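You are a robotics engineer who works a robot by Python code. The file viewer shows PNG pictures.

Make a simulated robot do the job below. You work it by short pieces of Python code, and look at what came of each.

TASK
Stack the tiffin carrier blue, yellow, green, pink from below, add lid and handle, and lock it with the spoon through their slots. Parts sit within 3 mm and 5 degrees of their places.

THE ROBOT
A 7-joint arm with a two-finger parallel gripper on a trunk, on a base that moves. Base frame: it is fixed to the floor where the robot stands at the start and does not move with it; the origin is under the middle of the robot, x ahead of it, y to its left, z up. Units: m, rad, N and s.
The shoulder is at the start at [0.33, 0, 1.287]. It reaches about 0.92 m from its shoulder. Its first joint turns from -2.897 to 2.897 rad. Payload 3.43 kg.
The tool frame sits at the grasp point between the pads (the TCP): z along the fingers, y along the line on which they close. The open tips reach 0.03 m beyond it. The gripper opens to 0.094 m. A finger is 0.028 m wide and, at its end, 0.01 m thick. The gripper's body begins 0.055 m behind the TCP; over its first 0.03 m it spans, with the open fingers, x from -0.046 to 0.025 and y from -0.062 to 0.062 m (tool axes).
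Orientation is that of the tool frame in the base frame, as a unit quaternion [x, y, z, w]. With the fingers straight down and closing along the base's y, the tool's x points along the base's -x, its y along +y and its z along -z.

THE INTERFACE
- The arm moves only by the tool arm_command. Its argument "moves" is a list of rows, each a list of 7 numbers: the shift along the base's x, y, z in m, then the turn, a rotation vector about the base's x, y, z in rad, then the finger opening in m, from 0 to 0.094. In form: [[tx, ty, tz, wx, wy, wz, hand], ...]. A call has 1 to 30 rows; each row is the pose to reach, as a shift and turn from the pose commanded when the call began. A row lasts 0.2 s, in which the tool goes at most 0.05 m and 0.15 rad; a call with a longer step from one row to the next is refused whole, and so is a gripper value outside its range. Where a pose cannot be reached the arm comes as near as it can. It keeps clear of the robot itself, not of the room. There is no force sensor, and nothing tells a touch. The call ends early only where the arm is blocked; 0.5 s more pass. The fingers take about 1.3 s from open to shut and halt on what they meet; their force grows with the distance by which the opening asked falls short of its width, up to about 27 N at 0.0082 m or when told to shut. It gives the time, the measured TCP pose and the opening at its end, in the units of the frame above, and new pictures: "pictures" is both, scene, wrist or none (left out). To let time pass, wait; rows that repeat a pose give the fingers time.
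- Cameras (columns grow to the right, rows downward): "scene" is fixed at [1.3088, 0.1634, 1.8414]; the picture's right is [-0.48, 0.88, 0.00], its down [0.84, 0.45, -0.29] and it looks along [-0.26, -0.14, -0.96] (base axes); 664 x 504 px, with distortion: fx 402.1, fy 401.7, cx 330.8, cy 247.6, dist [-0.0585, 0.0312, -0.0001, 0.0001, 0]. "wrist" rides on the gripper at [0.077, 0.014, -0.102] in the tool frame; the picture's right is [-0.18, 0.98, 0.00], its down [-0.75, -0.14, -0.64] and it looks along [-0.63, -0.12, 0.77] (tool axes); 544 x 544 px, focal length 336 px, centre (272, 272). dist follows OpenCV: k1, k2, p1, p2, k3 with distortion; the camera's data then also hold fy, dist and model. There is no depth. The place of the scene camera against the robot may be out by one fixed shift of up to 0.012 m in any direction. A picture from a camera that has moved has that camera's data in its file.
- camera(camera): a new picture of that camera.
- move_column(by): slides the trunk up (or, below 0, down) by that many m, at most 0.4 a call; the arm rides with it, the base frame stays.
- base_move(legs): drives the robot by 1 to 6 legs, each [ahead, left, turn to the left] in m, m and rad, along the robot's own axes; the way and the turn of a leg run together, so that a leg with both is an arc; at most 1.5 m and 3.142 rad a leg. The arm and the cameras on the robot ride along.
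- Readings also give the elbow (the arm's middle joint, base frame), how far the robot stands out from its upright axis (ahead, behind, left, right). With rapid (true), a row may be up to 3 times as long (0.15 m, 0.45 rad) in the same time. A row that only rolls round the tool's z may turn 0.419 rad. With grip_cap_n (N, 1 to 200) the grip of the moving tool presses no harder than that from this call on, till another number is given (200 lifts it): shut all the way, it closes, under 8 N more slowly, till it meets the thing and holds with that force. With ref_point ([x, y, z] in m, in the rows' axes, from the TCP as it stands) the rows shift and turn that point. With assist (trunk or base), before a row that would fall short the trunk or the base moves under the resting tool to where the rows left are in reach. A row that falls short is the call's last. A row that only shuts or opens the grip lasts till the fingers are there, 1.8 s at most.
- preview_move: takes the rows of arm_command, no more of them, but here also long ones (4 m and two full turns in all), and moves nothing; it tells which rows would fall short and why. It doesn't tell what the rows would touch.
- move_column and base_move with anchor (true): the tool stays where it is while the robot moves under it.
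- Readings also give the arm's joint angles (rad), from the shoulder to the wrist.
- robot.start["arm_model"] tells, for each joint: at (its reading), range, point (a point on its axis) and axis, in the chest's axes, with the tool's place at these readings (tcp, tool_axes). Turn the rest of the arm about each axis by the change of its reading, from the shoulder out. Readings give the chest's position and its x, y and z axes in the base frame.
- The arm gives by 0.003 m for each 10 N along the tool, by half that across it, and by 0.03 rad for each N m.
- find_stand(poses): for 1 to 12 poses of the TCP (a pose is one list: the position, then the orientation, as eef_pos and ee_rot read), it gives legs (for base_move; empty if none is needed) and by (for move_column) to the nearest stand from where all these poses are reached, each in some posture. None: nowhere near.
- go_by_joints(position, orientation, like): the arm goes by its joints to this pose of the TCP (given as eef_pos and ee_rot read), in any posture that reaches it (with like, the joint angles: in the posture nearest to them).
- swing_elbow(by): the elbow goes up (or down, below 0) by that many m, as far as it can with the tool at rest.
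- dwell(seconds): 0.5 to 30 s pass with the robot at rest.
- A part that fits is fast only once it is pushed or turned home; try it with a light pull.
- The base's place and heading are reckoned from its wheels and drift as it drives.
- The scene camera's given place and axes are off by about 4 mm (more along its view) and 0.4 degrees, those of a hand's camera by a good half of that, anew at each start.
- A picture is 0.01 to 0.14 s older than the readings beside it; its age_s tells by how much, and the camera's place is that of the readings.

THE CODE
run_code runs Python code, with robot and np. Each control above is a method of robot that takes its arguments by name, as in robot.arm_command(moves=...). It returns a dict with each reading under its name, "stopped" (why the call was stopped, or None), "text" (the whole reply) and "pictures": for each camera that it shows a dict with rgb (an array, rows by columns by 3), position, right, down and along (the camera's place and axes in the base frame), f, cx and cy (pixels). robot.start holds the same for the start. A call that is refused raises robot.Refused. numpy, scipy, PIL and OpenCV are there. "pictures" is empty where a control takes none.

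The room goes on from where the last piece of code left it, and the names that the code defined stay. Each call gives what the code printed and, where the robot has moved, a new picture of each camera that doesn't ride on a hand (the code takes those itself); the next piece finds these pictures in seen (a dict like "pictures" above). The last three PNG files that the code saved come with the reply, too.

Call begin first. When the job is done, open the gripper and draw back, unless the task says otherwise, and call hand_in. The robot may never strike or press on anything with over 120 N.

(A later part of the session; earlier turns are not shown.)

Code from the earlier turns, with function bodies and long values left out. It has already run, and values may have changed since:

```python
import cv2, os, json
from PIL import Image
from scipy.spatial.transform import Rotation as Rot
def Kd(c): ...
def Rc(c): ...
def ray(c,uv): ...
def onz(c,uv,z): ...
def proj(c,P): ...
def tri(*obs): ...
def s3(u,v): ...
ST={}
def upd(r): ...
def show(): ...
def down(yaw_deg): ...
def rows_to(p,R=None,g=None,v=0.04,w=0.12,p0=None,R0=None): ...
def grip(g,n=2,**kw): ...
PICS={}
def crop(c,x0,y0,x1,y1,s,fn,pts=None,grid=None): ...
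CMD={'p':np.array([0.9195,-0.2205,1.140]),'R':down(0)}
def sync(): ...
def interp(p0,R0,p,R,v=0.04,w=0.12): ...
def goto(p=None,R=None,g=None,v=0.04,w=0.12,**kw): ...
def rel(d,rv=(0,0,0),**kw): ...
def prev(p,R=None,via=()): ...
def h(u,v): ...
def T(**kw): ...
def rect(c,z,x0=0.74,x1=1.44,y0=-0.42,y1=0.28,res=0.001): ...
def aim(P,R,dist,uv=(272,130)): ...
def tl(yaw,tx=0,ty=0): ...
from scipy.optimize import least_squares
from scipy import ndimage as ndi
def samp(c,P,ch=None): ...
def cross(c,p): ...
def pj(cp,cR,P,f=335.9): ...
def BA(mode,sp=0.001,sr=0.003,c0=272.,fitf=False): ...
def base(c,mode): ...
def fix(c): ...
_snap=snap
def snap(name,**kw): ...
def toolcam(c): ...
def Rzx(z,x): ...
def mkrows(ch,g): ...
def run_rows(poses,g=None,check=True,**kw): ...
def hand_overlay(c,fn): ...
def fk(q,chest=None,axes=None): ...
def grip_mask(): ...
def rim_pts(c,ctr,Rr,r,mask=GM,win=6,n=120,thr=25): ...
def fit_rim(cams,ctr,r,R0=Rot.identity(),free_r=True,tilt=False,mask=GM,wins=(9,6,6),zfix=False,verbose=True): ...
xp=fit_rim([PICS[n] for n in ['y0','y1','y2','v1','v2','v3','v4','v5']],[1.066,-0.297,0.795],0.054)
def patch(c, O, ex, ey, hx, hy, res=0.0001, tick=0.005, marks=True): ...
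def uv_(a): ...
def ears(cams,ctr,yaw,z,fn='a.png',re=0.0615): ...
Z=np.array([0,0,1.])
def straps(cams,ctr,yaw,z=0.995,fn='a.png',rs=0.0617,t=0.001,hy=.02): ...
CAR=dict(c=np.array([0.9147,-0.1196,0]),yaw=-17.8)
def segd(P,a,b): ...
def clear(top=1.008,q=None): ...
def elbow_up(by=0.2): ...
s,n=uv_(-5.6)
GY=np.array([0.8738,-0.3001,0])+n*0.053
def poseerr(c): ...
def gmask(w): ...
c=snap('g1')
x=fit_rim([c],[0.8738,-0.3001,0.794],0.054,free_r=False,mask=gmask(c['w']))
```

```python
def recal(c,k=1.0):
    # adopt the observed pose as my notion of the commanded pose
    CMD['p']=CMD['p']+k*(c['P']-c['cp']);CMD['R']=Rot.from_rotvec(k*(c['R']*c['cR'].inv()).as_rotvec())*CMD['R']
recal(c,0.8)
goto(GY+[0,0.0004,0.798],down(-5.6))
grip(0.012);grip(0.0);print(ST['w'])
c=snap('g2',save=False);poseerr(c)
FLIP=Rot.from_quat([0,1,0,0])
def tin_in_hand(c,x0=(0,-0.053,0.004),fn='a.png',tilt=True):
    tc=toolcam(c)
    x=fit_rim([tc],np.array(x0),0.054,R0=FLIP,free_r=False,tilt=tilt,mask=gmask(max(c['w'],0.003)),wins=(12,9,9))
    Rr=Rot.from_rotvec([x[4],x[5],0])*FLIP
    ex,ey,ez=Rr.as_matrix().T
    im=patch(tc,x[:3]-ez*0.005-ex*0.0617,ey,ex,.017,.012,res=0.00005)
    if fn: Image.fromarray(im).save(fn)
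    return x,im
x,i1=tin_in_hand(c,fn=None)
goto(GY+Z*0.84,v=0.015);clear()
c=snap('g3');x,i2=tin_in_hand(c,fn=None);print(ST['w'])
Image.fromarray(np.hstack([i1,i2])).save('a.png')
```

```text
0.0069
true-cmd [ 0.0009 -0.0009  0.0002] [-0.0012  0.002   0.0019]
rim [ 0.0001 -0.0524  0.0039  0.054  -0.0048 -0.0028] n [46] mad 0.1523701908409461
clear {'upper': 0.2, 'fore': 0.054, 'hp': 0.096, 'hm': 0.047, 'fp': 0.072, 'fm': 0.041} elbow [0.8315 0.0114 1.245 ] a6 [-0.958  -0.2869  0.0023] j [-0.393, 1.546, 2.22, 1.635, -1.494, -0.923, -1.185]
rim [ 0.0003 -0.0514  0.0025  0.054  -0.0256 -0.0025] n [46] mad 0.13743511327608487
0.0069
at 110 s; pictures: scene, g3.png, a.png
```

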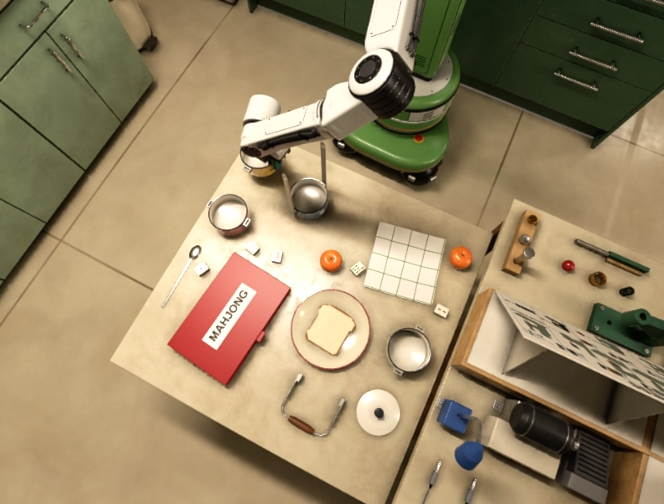

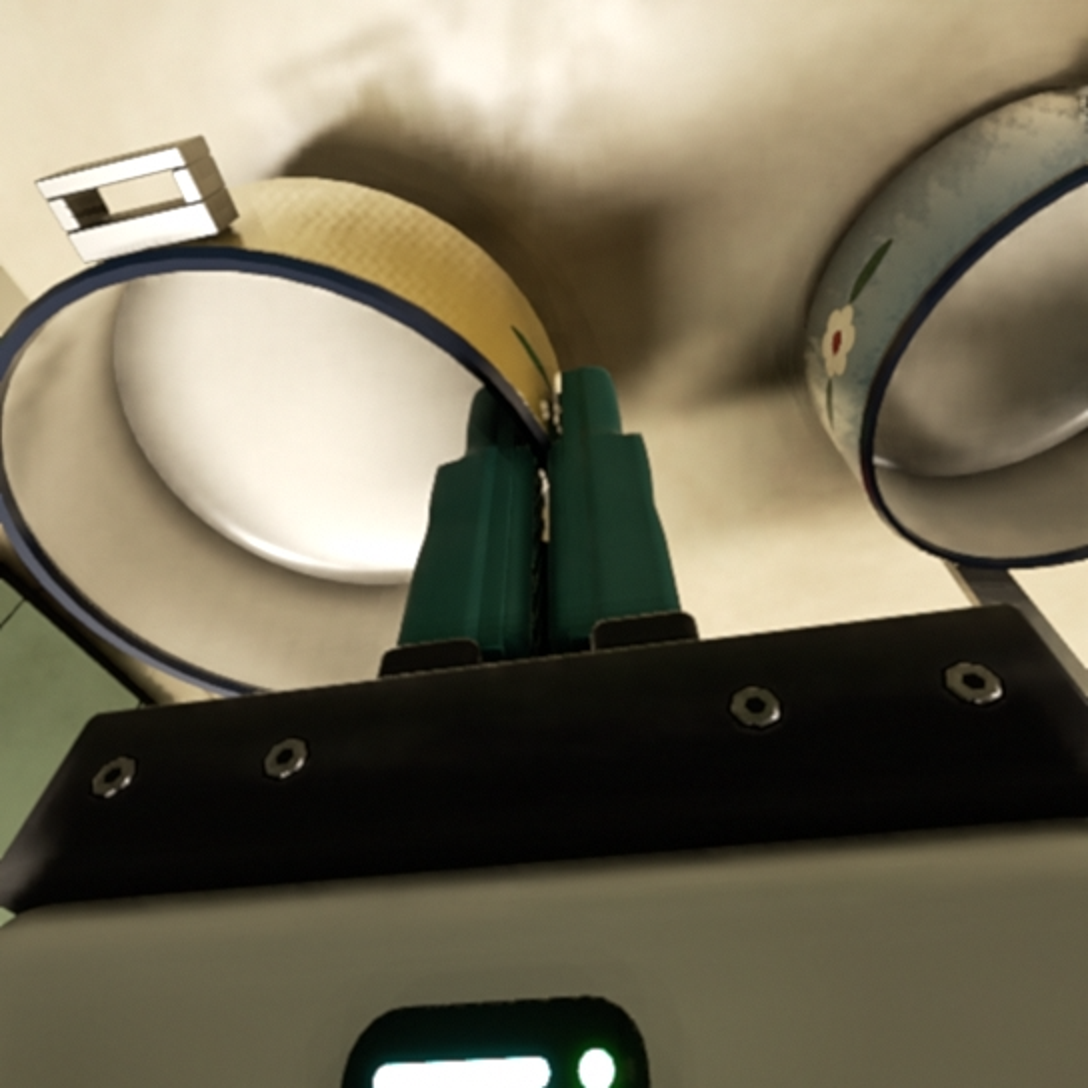

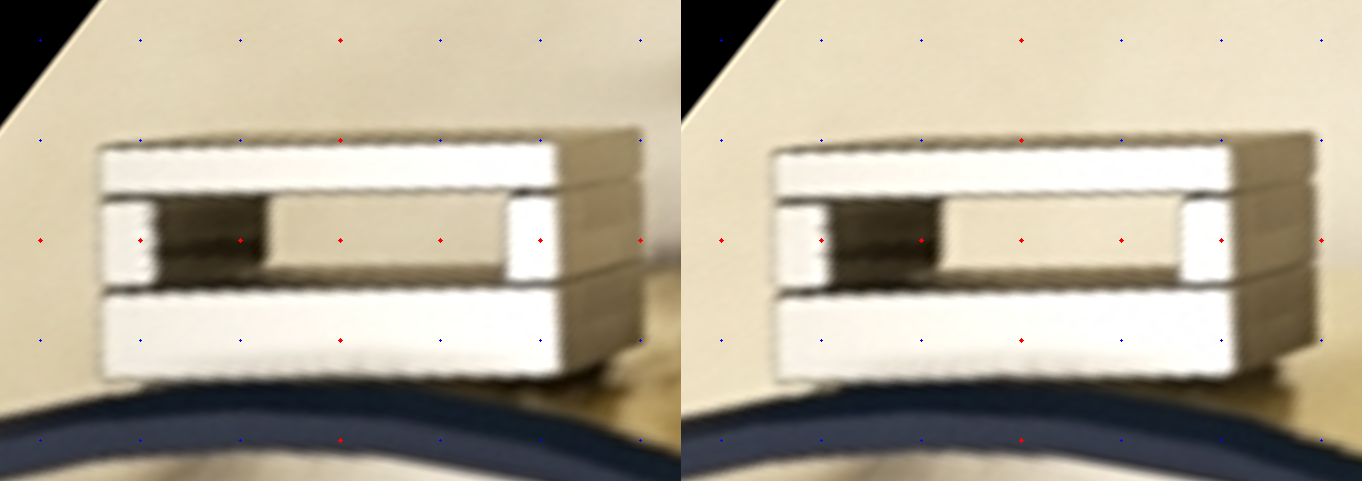

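```python
def edge_pts(c,ctr,Rr,r,mask,win,n=180):
    # inner edge of the dark rim against the white inside
    th=np.linspace(0,2*np.pi,n,endpoint=False);U=np.c_[np.cos(th),np.sin(th),0*th]
    uv=proj(c,ctr+Rr.apply(U*r));uv2=proj(c,ctr+Rr.apply(Rot.from_rotvec([0,0,.01]).apply(U)*r));uo=proj(c,ctr+Rr.apply(U*(r+.001)))
    tg=uv2-uv;nr=np.c_[tg[:,1],-tg[:,0]];nr/=np.linalg.norm(nr,axis=1)[:,None];nr*=np.sign(((uo-uv)*nr).sum(1))[:,None]
    im=ndi.gaussian_filter(c['rgb'][...,:2].astype(np.float32).mean(2),.6);s=np.arange(-win,win+.01,.1);out=[]
    for k in range(n):
        P=uv[k]+s[:,None]*nr[k]
        if P.min()<0 or P.max()>543: continue
        if mask is not None and mask[P[:,1].astype(int),P[:,0].astype(int)].any(): continue
        pr=ndi.map_coordinates(im,[P[:,1],P[:,0]],order=1);g=ndi.gaussian_filter1d(pr,5,order=1)*10;j=g.argmin()
        if g[j]>-12 or j<5 or j>len(s)-6: continue
        out.append((th[k],*(uv[k]+nr[k]*s[j]),*nr[k]))
    return np.array(out).reshape(-1,5)
def fit_inner(c,x0,R0=FLIP,mask=None,ri=0.0528,hb=0.003,tilt=True,wins=(8,4,3),verbose=True):
    # x: centre of the rim's top face, tilts. On the far side the band's inner face shows, so its lower edge is the border.
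    x=np.array(x0,float)
    def model(x,th):
        Rr=Rot.from_rotvec([x[3],x[4],0])*R0;U=np.c_[np.cos(th),np.sin(th),0*th]
        P=x[:3]+Rr.apply(U*ri);far=((c['position']-P)*Rr.apply(U)).sum(1)<0
        return proj(c,P-far[:,None]*hb*Rr.apply(Z))
    for win in wins:
        Rr=Rot.from_rotvec([x[3],x[4],0])*R0
        e=edge_pts(c,x[:3]-Rr.apply(Z)*hb/2,Rr,ri,mask,win+2)
        s=least_squares(lambda x:np.r_[((model(x,e[:,0])-e[:,1:3])*e[:,3:5]).sum(1),x[3:5]*(1 if tilt else 1e5)],x,loss='soft_l1',f_scale=.3,x_scale=[.001]*3+[.01]*2);x=s.x
    if verbose: print('inner',x,'n',len(e),'mad',round(np.median(abs(s.fun)),3))
    return x,e,s.fun
for hb in (0.001,0.002,0.003,0.004):
  print('hb',hb)
  for k in ['g1','g2','g3']:
    c=PICS[k];x,e,f=fit_inner(toolcam(c),[0,-0.0524,0.003,0,0],mask=gmask(c['w']),hb=hb)
crop('g3',0,50,300,360,4,'a.png',e[:,1:3])
d=np.dstack([PICS['g2']['rgb'].mean(2),PICS['g3']['rgb'].mean(2),PICS['g3']['rgb'].mean(2)]).astype(np.uint8)
crop(dict(rgb=d),0,50,300,360,4,'b.png')
```

```text
hb 0.001
inner [-0.0017 -0.0542  0.005  -0.0154  0.0145] n 117 mad 0.145
inner [-0.0002 -0.0521  0.0031 -0.0195  0.0131] n 81 mad 0.099
inner [-0.0002 -0.052   0.003  -0.0198  0.0142] n 80 mad 0.09
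hb 0.002
inner [-0.0016 -0.0541  0.0042 -0.0098  0.0098] n 118 mad 0.112
inner [-0.0002 -0.0521  0.0027 -0.0097  0.0098] n 79 mad 0.09
inner [-0.0002 -0.0521  0.0026 -0.0095  0.01  ] n 79 mad 0.089
hb 0.003
inner [-0.0015 -0.054   0.0035 -0.0046  0.0042] n 117 mad 0.128
inner [-0.0002 -0.0524  0.0026  0.0024  0.0045] n 80 mad 0.119
inner [-0.0002 -0.0524  0.0025  0.0017  0.0045] n 80 mad 0.139
hb 0.004
inner [-0.0014 -0.0539  0.0027  0.0009 -0.0024] n 116 mad 0.167
inner [-0.0003 -0.0527  0.0025  0.0157 -0.0009] n 79 mad 0.101
inner [-0.0003 -0.0527  0.0025  0.0157 -0.0003] n 79 mad 0.094
at 110 s; pictures: a.png, b.png
```

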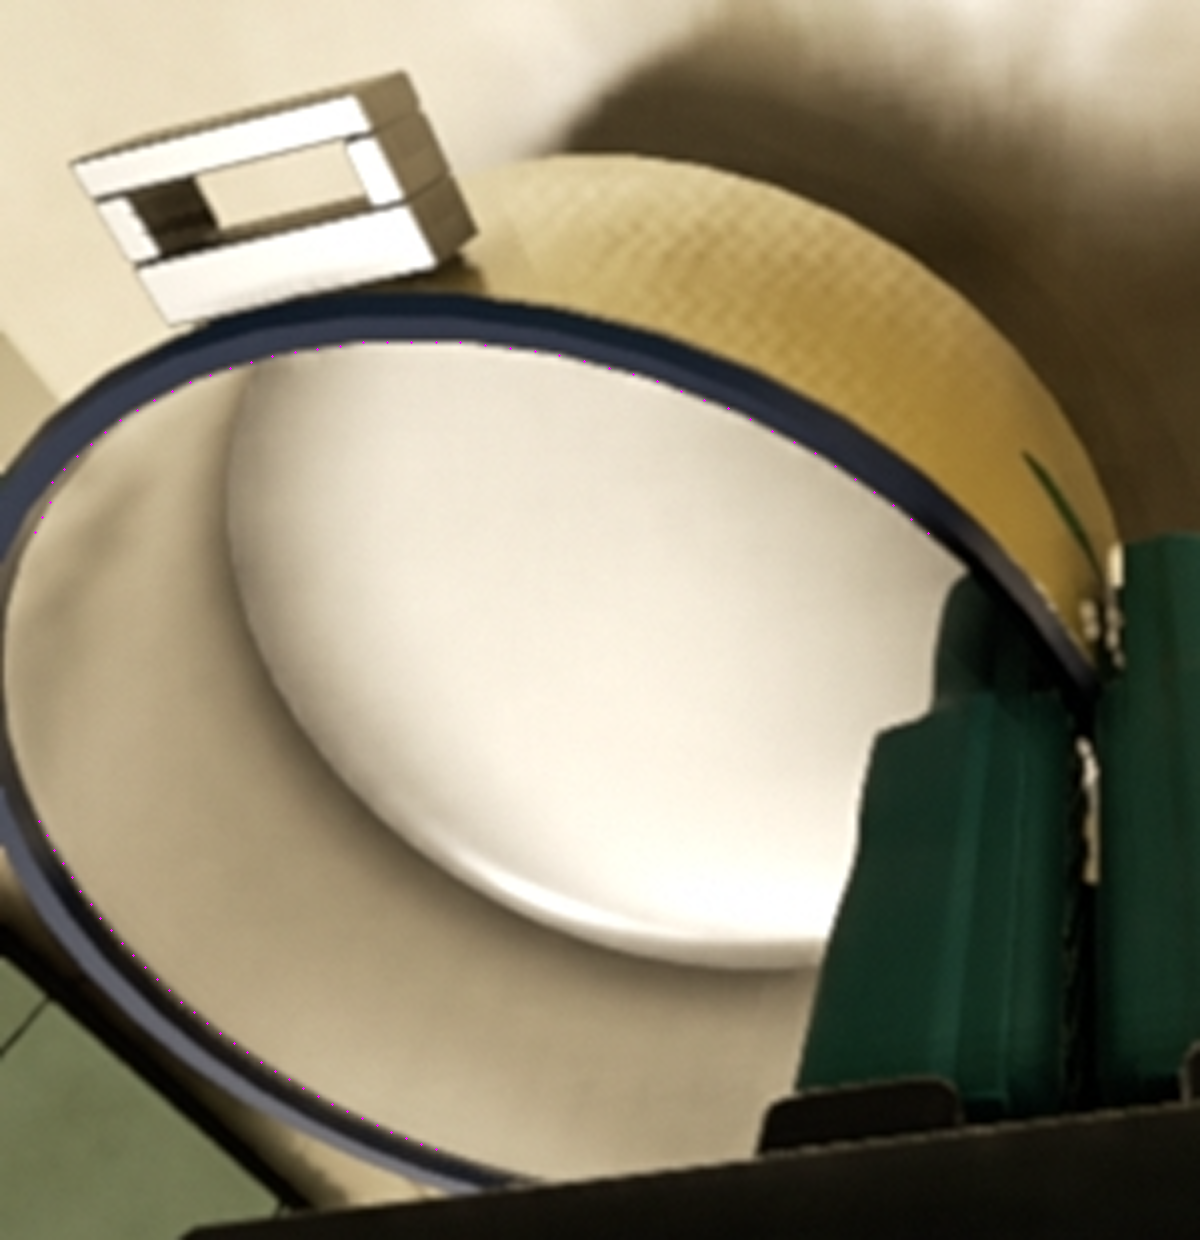

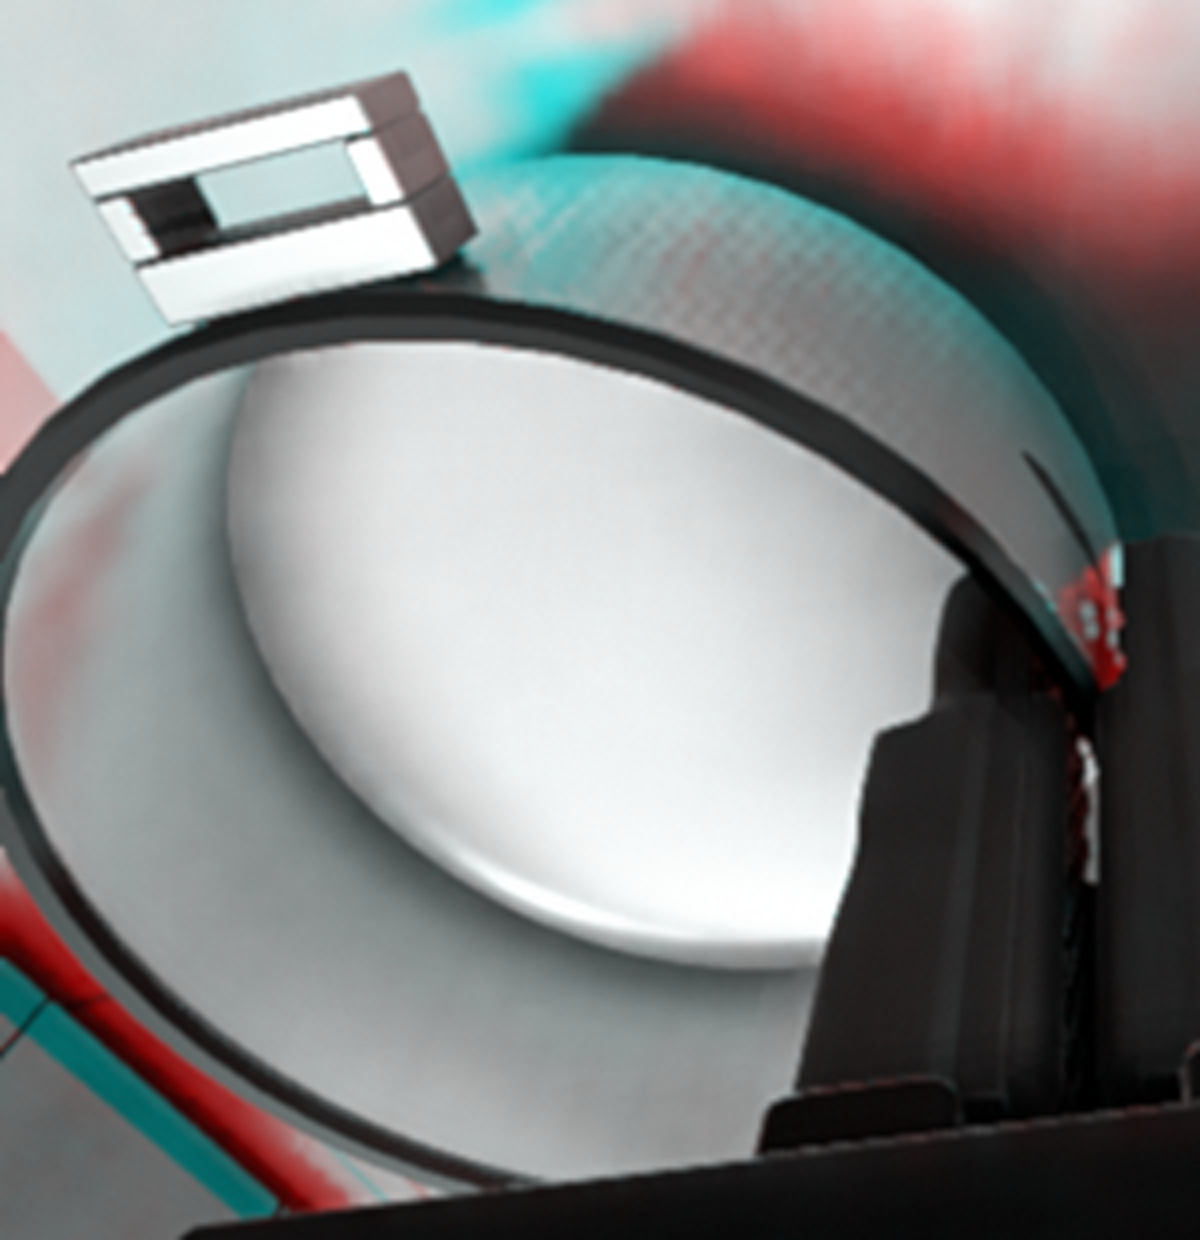

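```python
HELD=dict(c=np.array([-0.0002,-0.0524,0.0025]),dyaw=0.42)
def over(zt,dc=(0,0),dyaw=0):
    R=down(CAR['yaw']-HELD['dyaw']+dyaw);s,n=uv_(CAR['yaw'])
    p=CAR['c']+s*dc[0]+n*dc[1]-R.apply(HELD['c']);p[2]=zt
    return p,R
goto(GY+Z*1.085,v=0.03)
goto(*over(1.085),v=0.025)
c=snap('o0',save=False);poseerr(c);recal(c,0.8)
goto(*over(1.04),v=0.012)
c=snap('o1');poseerr(c);clear()
x,e,f=fit_inner(toolcam(c),[0,-0.0524,0.003,0,0],mask=gmask(c['w']))
def strap_pts(ctr=None,yaw=None,rs=0.0617,zlo=0.80):
    ctr=CAR['c'] if ctr is None else ctr;s,n=uv_(CAR['yaw'] if yaw is None else yaw);P=[]
    out=[(-.0075,zlo),(-.0075,.996),(-.003,1.008),(.003,1.008),(.0075,.996),(.0075,zlo)]
    for sg in (-1,1):
        for t in (-.001,.001):
            for a,b in zip(out[:-1],out[1:]):
                m=max(3,int(np.hypot(a[0]-b[0],a[1]-b[1])/0.004))
                for k in np.linspace(0,1,m): P.append(ctr+s*(sg*rs+t)+n*(a[0]+k*(b[0]-a[0]))+Z*(a[1]+k*(b[1]-a[1])))
    return np.array(P)
crop(c,0,20,260,180,6,'a.png',proj(c,strap_pts()))
```

```text
true-cmd [ 0.003  -0.      0.0009] [-0.0004  0.0043  0.0068]
true-cmd [-0.0013 -0.0003 -0.0013] [-0.0062 -0.0018 -0.0015]
clear {'upper': 0.295, 'fore': 0.183, 'hp': 0.194, 'hm': 0.203, 'fp': 0.186, 'fm': 0.217} elbow [0.7142 0.1776 1.202 ] a6 [-0.6954 -0.7186  0.004 ] j [-0.976, 1.36, 1.457, 1.766, -1.388, -1.714, -0.449]
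inner [-0.0006 -0.0531  0.0038  0.0123 -0.0007] n 80 mad 0.148
at 119 s; pictures: scene, o1.png, a.png
```

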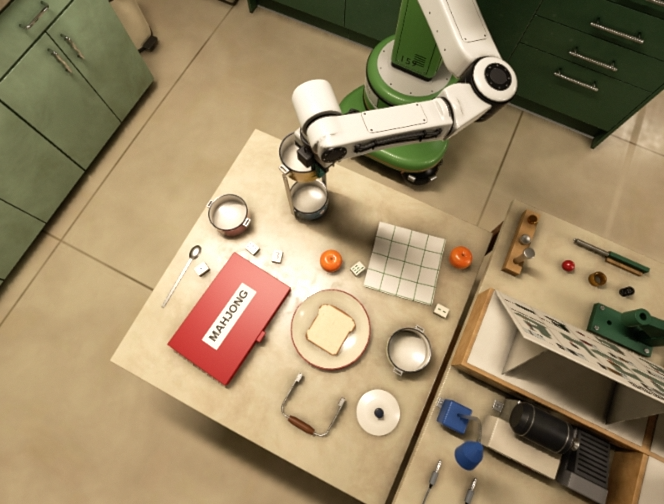

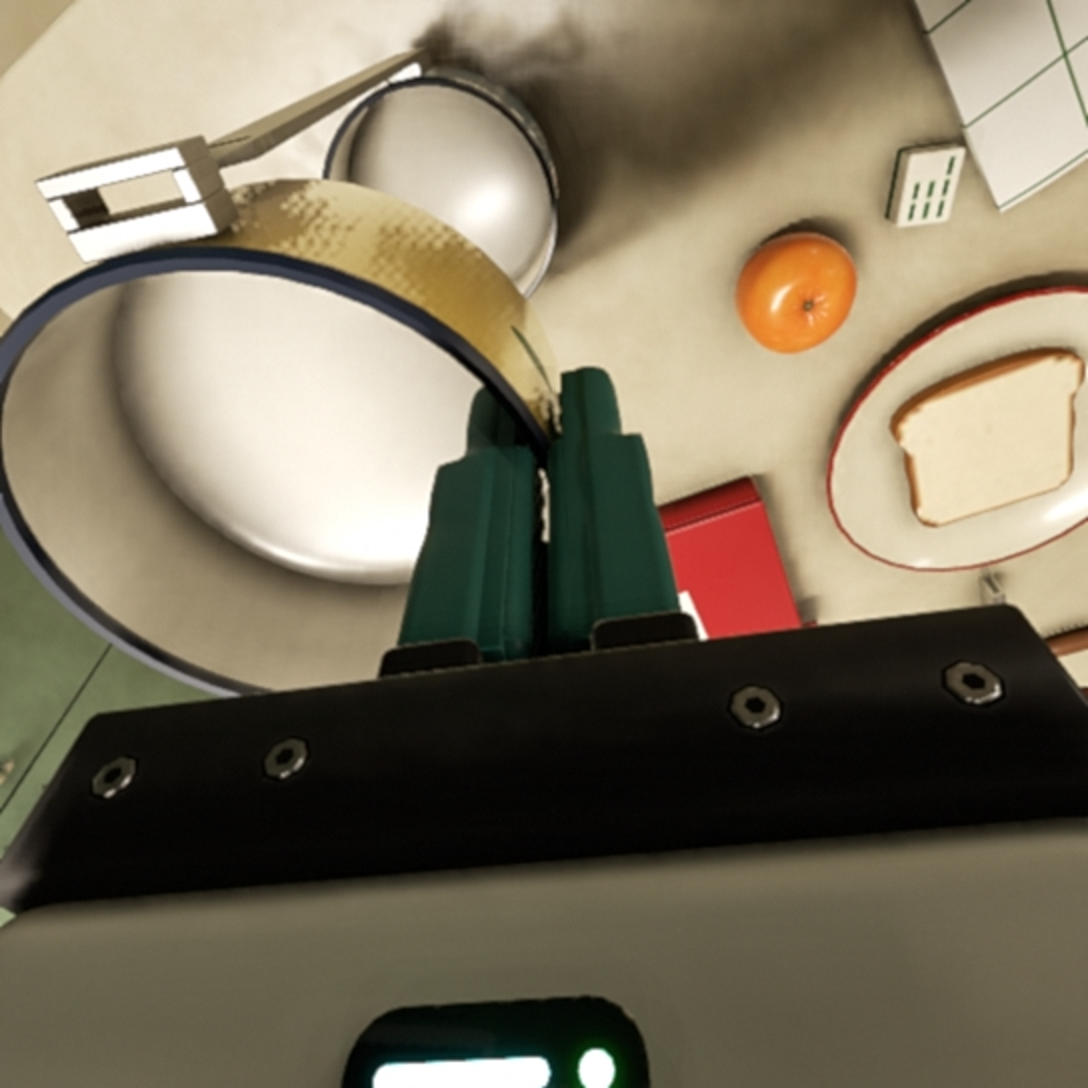

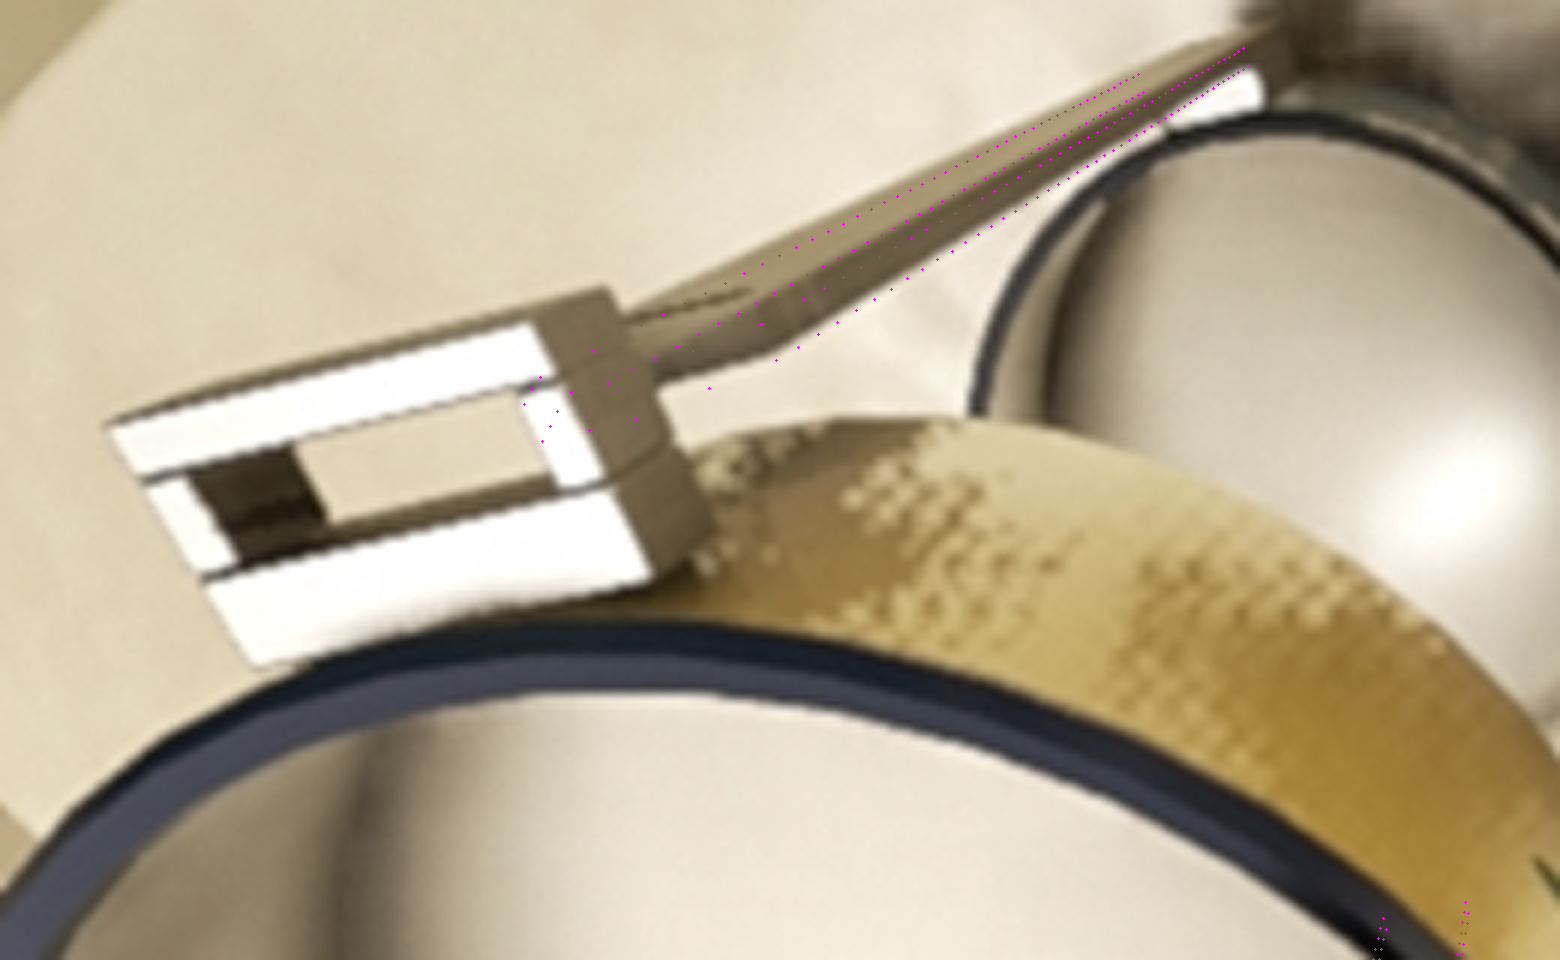

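```python
def rel_err(c):
    s,n=uv_(CAR['yaw']);o=[]
    for sg in (-1,1):
        e=c['P']+c['R'].apply(HELD['c']+Rot.from_euler('z',-HELD['dyaw'],degrees=True).apply([-sg*0.0617,0,0.01]))-(CAR['c']+sg*0.0617*s)
        o.append((round(e@s*1000,1),round(e@n*1000,1),round(e[2],4)))
    print('ear-strap (s,n mm; z)',o)
rel_err(c);recal(c,0.5)
s,n=uv_(CAR['yaw']);CAR['c']=CAR['c']-0.0003*s
goto(*over(1.028),v=0.004)
c=snap('o2',save=False);rel_err(c);poseerr(c)
i1=crop(c,0,40,180,160,5,None,proj(c,strap_pts()))
goto(*over(1.016),v=0.003)
c=snap('o3',save=False);rel_err(c);poseerr(c)
i2=crop(c,0,40,180,160,5,None,proj(c,strap_pts()))
Image.fromarray(np.vstack([i1,i2])).save('a.png')
```

```text
ear-strap (s,n mm; z) [(np.float64(-1.2), np.float64(-0.6), np.float64(1.0262)), (np.float64(-1.2), np.float64(-0.8), np.float64(1.0267))]
ear-strap (s,n mm; z) [(np.float64(-0.8), np.float64(0.5), np.float64(1.0146)), (np.float64(-0.8), np.float64(0.1), np.float64(1.0148))]
true-cmd [-0.0005  0.0005 -0.0008] [-0.0011 -0.0011 -0.0027]
ear-strap (s,n mm; z) [(np.float64(-0.7), np.float64(0.2), np.float64(1.0031)), (np.float64(-0.7), np.float64(-0.2), np.float64(1.0034))]
true-cmd [-0.0006  0.0002 -0.0003] [-0.0021 -0.0018 -0.0032]
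at 123 s; pictures: scene, a.png
```

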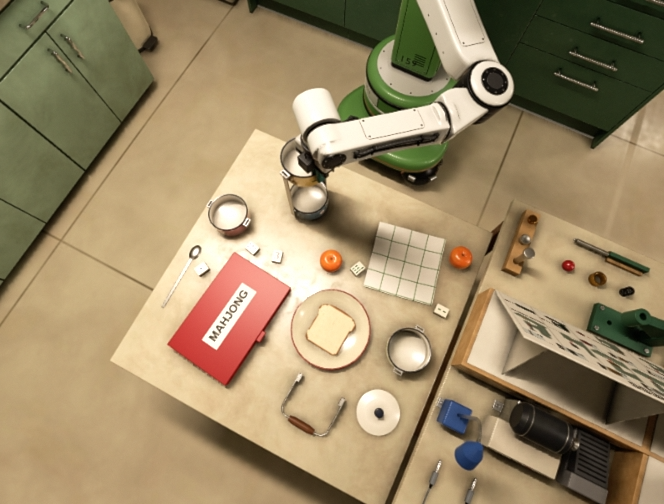

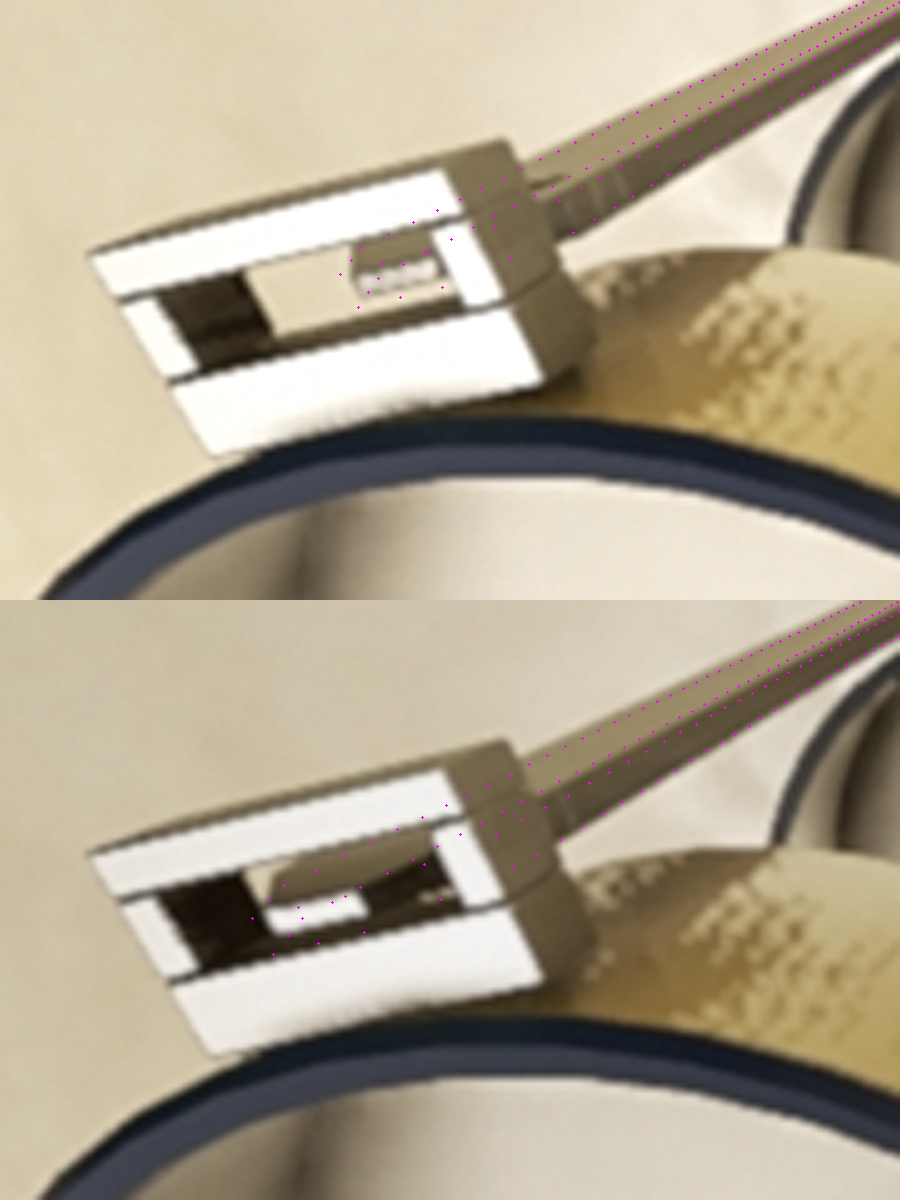

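```python
goto(*over(1.004,(0.0003,0)),v=0.003)
c=snap('o4',save=False);rel_err(c)
x,e,f=fit_inner(toolcam(c),[0,-0.0524,0.003,0,0],mask=gmask(c['w']))
goto(*over(0.985,(0.0003,0)),v=0.004)
c=snap('o5');rel_err(c);clear()
x,e,f=fit_inner(toolcam(c),[0,-0.0524,0.003,0,0],mask=gmask(c['w']))
sc=_snap('sc',cam='scene',save=False)
crop(sc,250,110,370,240,8,'a.png')
```

```text
ear-strap (s,n mm; z) [(np.float64(0.1), np.float64(0.5), np.float64(0.9908)), (np.float64(0.1), np.float64(0.2), np.float64(0.9911))]
inner [-0.0006 -0.0531  0.0037  0.0113 -0.0001] n 80 mad 0.148
ear-strap (s,n mm; z) [(np.float64(0.8), np.float64(-0.7), np.float64(0.9721)), (np.float64(0.8), np.float64(-1.1), np.float64(0.9724))]
clear {'upper': 0.283, 'fore': 0.134, 'hp': 0.14, 'hm': 0.152, 'fp': 0.135, 'fm': 0.168} elbow [0.7086 0.1731 1.1755] a6 [-0.6824 -0.731  -0.0016] j [-0.983, 1.293, 1.541, 1.744, -1.3, -1.646, -0.429]
inner [-0.0006 -0.0531  0.0038  0.0119 -0.0005] n 80 mad 0.168
at 127 s; pictures: scene, o5.png, a.png
```

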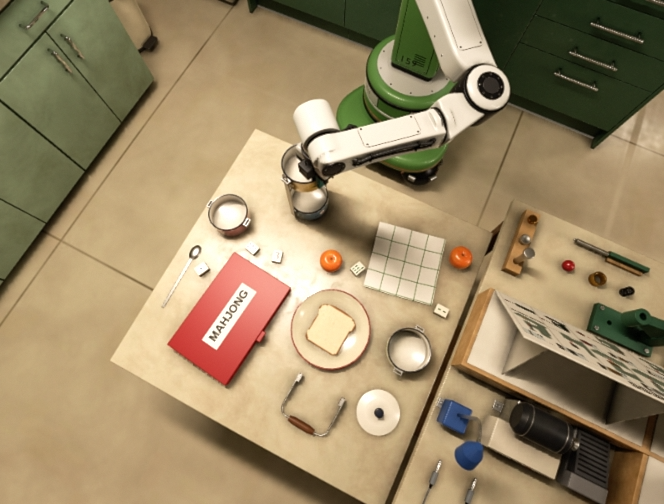

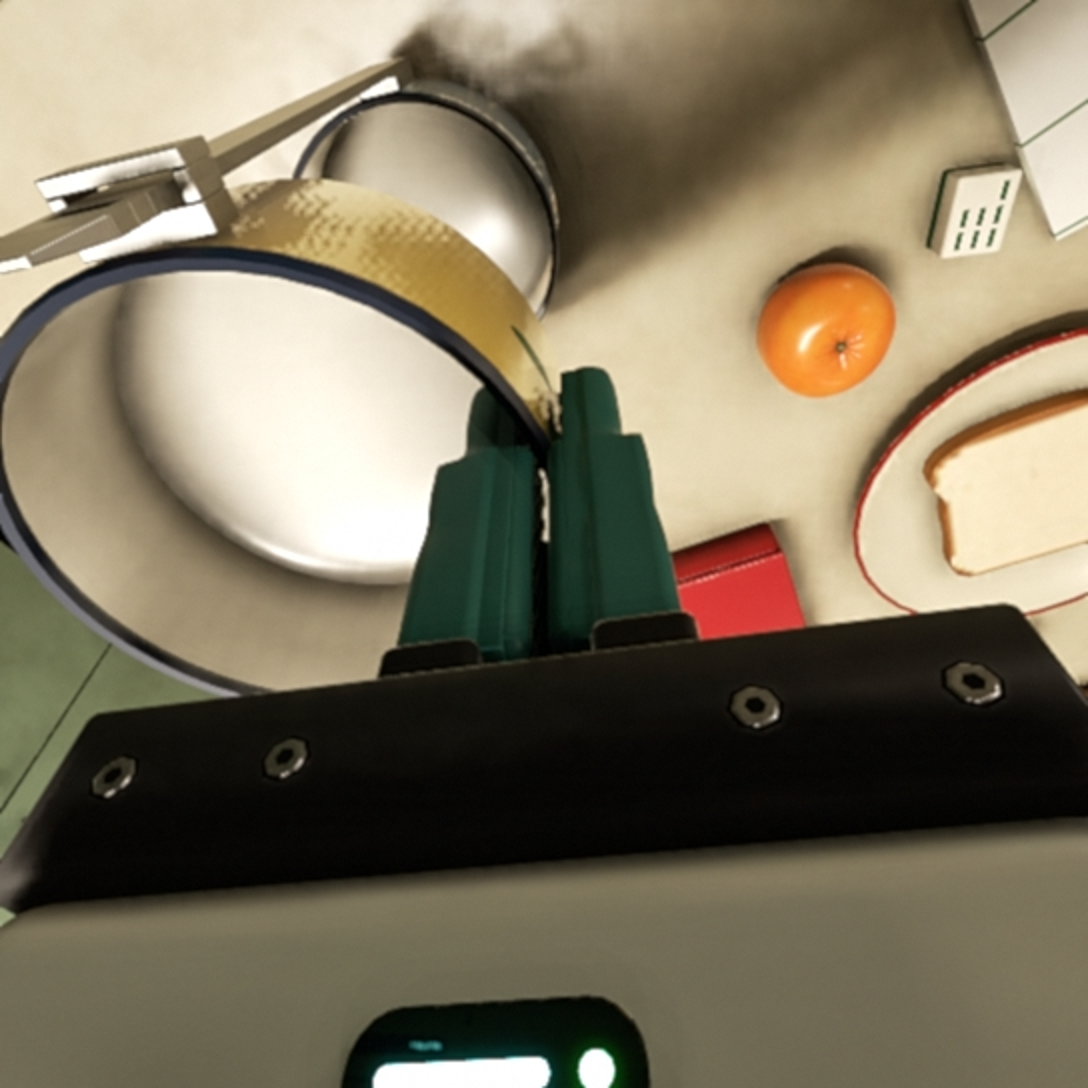

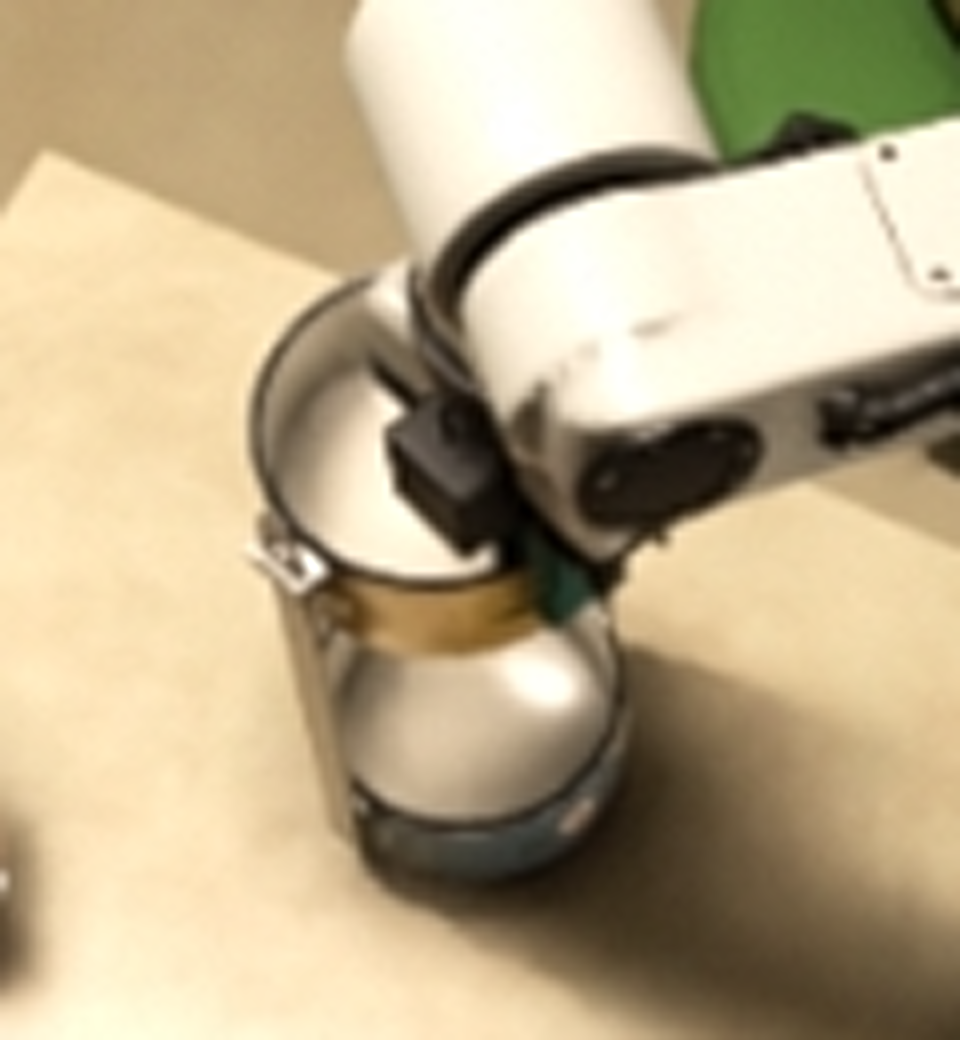

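```python
def inh(c):
    x,e,f=fit_inner(toolcam(c),[0,-0.0524,0.003,0,0],mask=gmask(c['w']));return x
for zt in (0.94,0.90,0.87):
    goto(*over(zt),v=0.008)
    c=snap('o6',save=False);rel_err(c);clear();inh(c)
c=snap('o6')
# tin profile from the side views
P=[]
def ring(ctr,r,z,n=72):
    th=np.linspace(0,2*np.pi,n,endpoint=False);return np.c_[ctr[0]+r*np.cos(th),ctr[1]+r*np.sin(th),z+0*th]
i1=crop('y0',255,235,405,335,8,None,proj(PICS['y0'],np.vstack([ring(xp,0.055,0.7955),ring(xp,0.054,0.742)])))
Image.fromarray(i1).save('a.png')
```

```text
ear-strap (s,n mm; z) [(np.float64(1.7), np.float64(-0.7), np.float64(0.9266)), (np.float64(1.7), np.float64(-1.1), np.float64(0.9269))]
clear {'upper': 0.271, 'fore': 0.094, 'hp': 0.096, 'hm': 0.11, 'fp': 0.092, 'fm': 0.131} elbow [0.7033 0.167  1.1503] a6 [-0.6601 -0.7512 -0.0019] j [-0.986, 1.227, 1.595, 1.702, -1.225, -1.592, -0.398]
inner [-0.0006 -0.0531  0.0037  0.0112 -0.0007] n 80 mad 0.144
ear-strap (s,n mm; z) [(np.float64(-1.2), np.float64(-0.5), np.float64(0.8858)), (np.float64(-1.2), np.float64(-0.6), np.float64(0.886))]
clear {'upper': 0.266, 'fore': 0.06, 'hp': 0.056, 'hm': 0.076, 'fp': 0.053, 'fm': 0.105} elbow [0.6972 0.1658 1.131 ] a6 [-0.646  -0.7634 -0.0006] j [-0.995, 1.185, 1.653, 1.669, -1.178, -1.531, -0.382]
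inner [-0.0007 -0.0531  0.0037  0.0109 -0.0008] n 80 mad 0.142
ear-strap (s,n mm; z) [(np.float64(-1.4), np.float64(-0.0), np.float64(0.8561)), (np.float64(-1.4), np.float64(-0.4), np.float64(0.8564))]
clear {'upper': 0.258, 'fore': 0.038, 'hp': 0.03, 'hm': 0.055, 'fp': 0.025, 'fm': 0.088} elbow [0.6937 0.1596 1.1151] a6 [-0.6274 -0.7787 -0.0003] j [-0.993, 1.141, 1.682, 1.625, -1.134, -1.491, -0.356]
inner [-0.0006 -0.0531  0.0037  0.0109 -0.0007] n 81 mad 0.144
at 134 s; pictures: scene, o6.png, a.png
```

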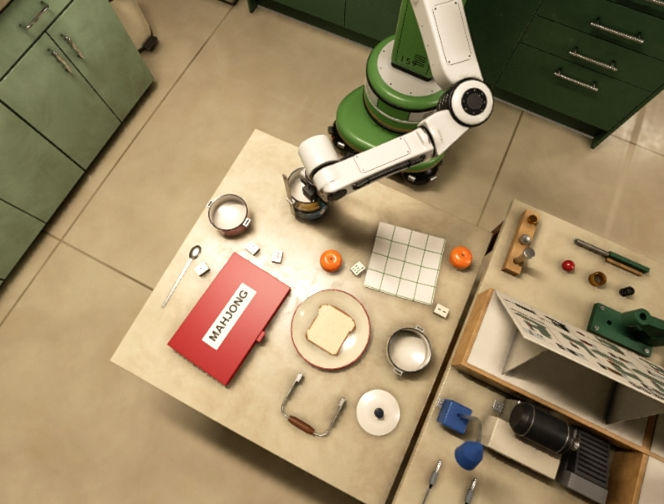

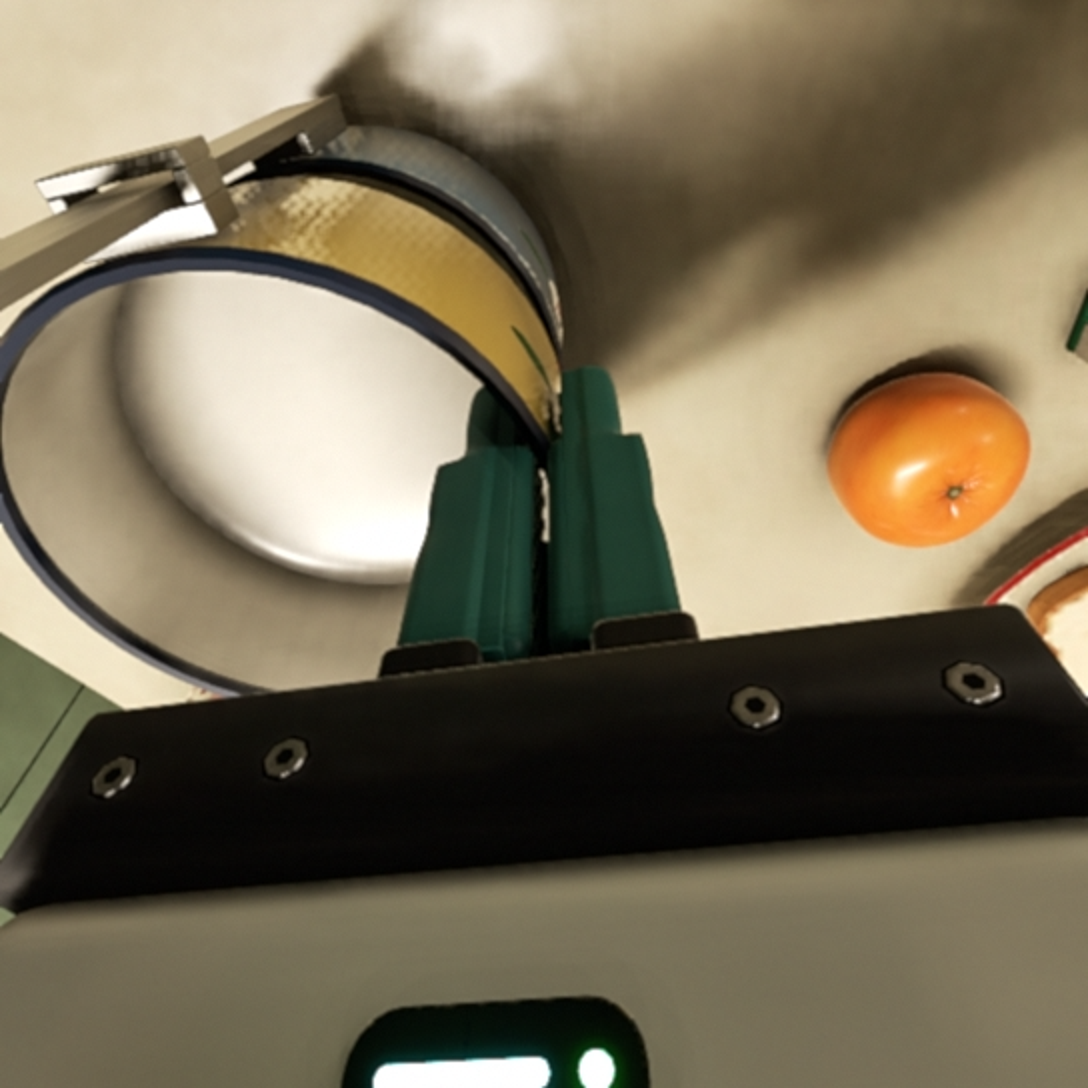

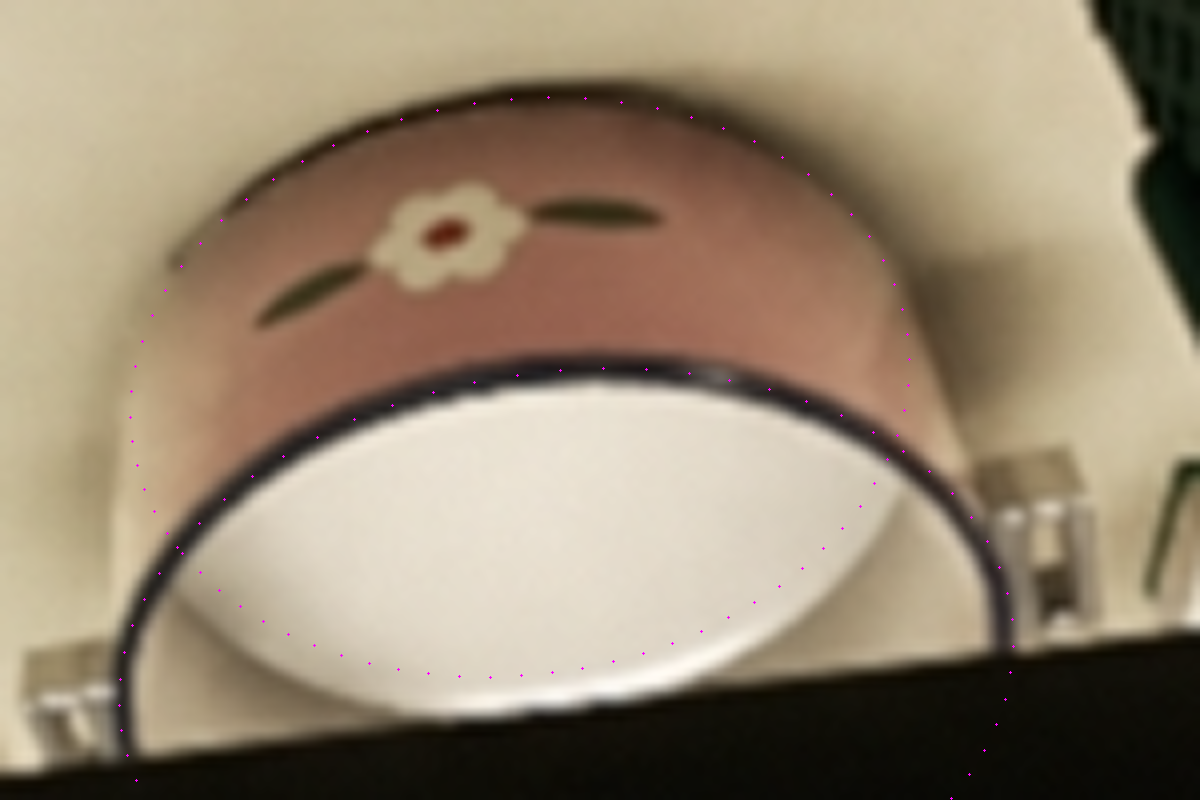

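```python
for zt in (0.859,0.855,0.853,0.851):
    goto(*over(zt,(0.0005,0.0002)),v=0.003)
    c=snap('o7',save=False);print(zt,end=' ');rel_err(c);poseerr(c);inh(c)
crop(c,0,30,320,260,4,'a.png');clear()
```

```text
0.859 ear-strap (s,n mm; z) [(np.float64(-1.2), np.float64(0.7), np.float64(0.8462)), (np.float64(-1.2), np.float64(0.4), np.float64(0.8464))]
true-cmd [-0.0014  0.0008 -0.0002] [-0.0008 -0.0015 -0.0024]
inner [-0.0006 -0.053   0.0036  0.0103 -0.0012] n 81 mad 0.147
0.855 ear-strap (s,n mm; z) [(np.float64(-1.5), np.float64(0.5), np.float64(0.842)), (np.float64(-1.5), np.float64(0.1), np.float64(0.8423))]
true-cmd [-0.0017  0.0007 -0.0004] [-0.0015 -0.0018 -0.0032]
inner [-0.0006 -0.053   0.0035  0.01   -0.0004] n 80 mad 0.143
0.853 ear-strap (s,n mm; z) [(np.float64(-1.1), np.float64(1.8), np.float64(0.8408)), (np.float64(-1.1), np.float64(1.4), np.float64(0.841))]
true-cmd [-0.001   0.0018  0.0003] [-0.0014 -0.0014 -0.003 ]
inner [-0.0005 -0.0529  0.0034  0.0088 -0.0004] n 80 mad 0.15
0.851 ear-strap (s,n mm; z) [(np.float64(-1.6), np.float64(0.8), np.float64(0.8378)), (np.float64(-1.6), np.float64(0.4), np.float64(0.8379))]
true-cmd [-0.0017  0.001  -0.0007] [-0.0021  0.0001 -0.0033]
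inner [-0.0005 -0.0529  0.0035  0.0092  0.0006] n 80 mad 0.135
clear {'upper': 0.253, 'fore': 0.027, 'hp': 0.015, 'hm': 0.044, 'fp': 0.008, 'fm': 0.082} elbow [0.6917 0.1554 1.1059] a6 [-0.6135 -0.7897  0.0003] j [-0.991, 1.115, 1.698, 1.593, -1.11, -1.466, -0.339]
at 139 s; pictures: scene, a.png
```

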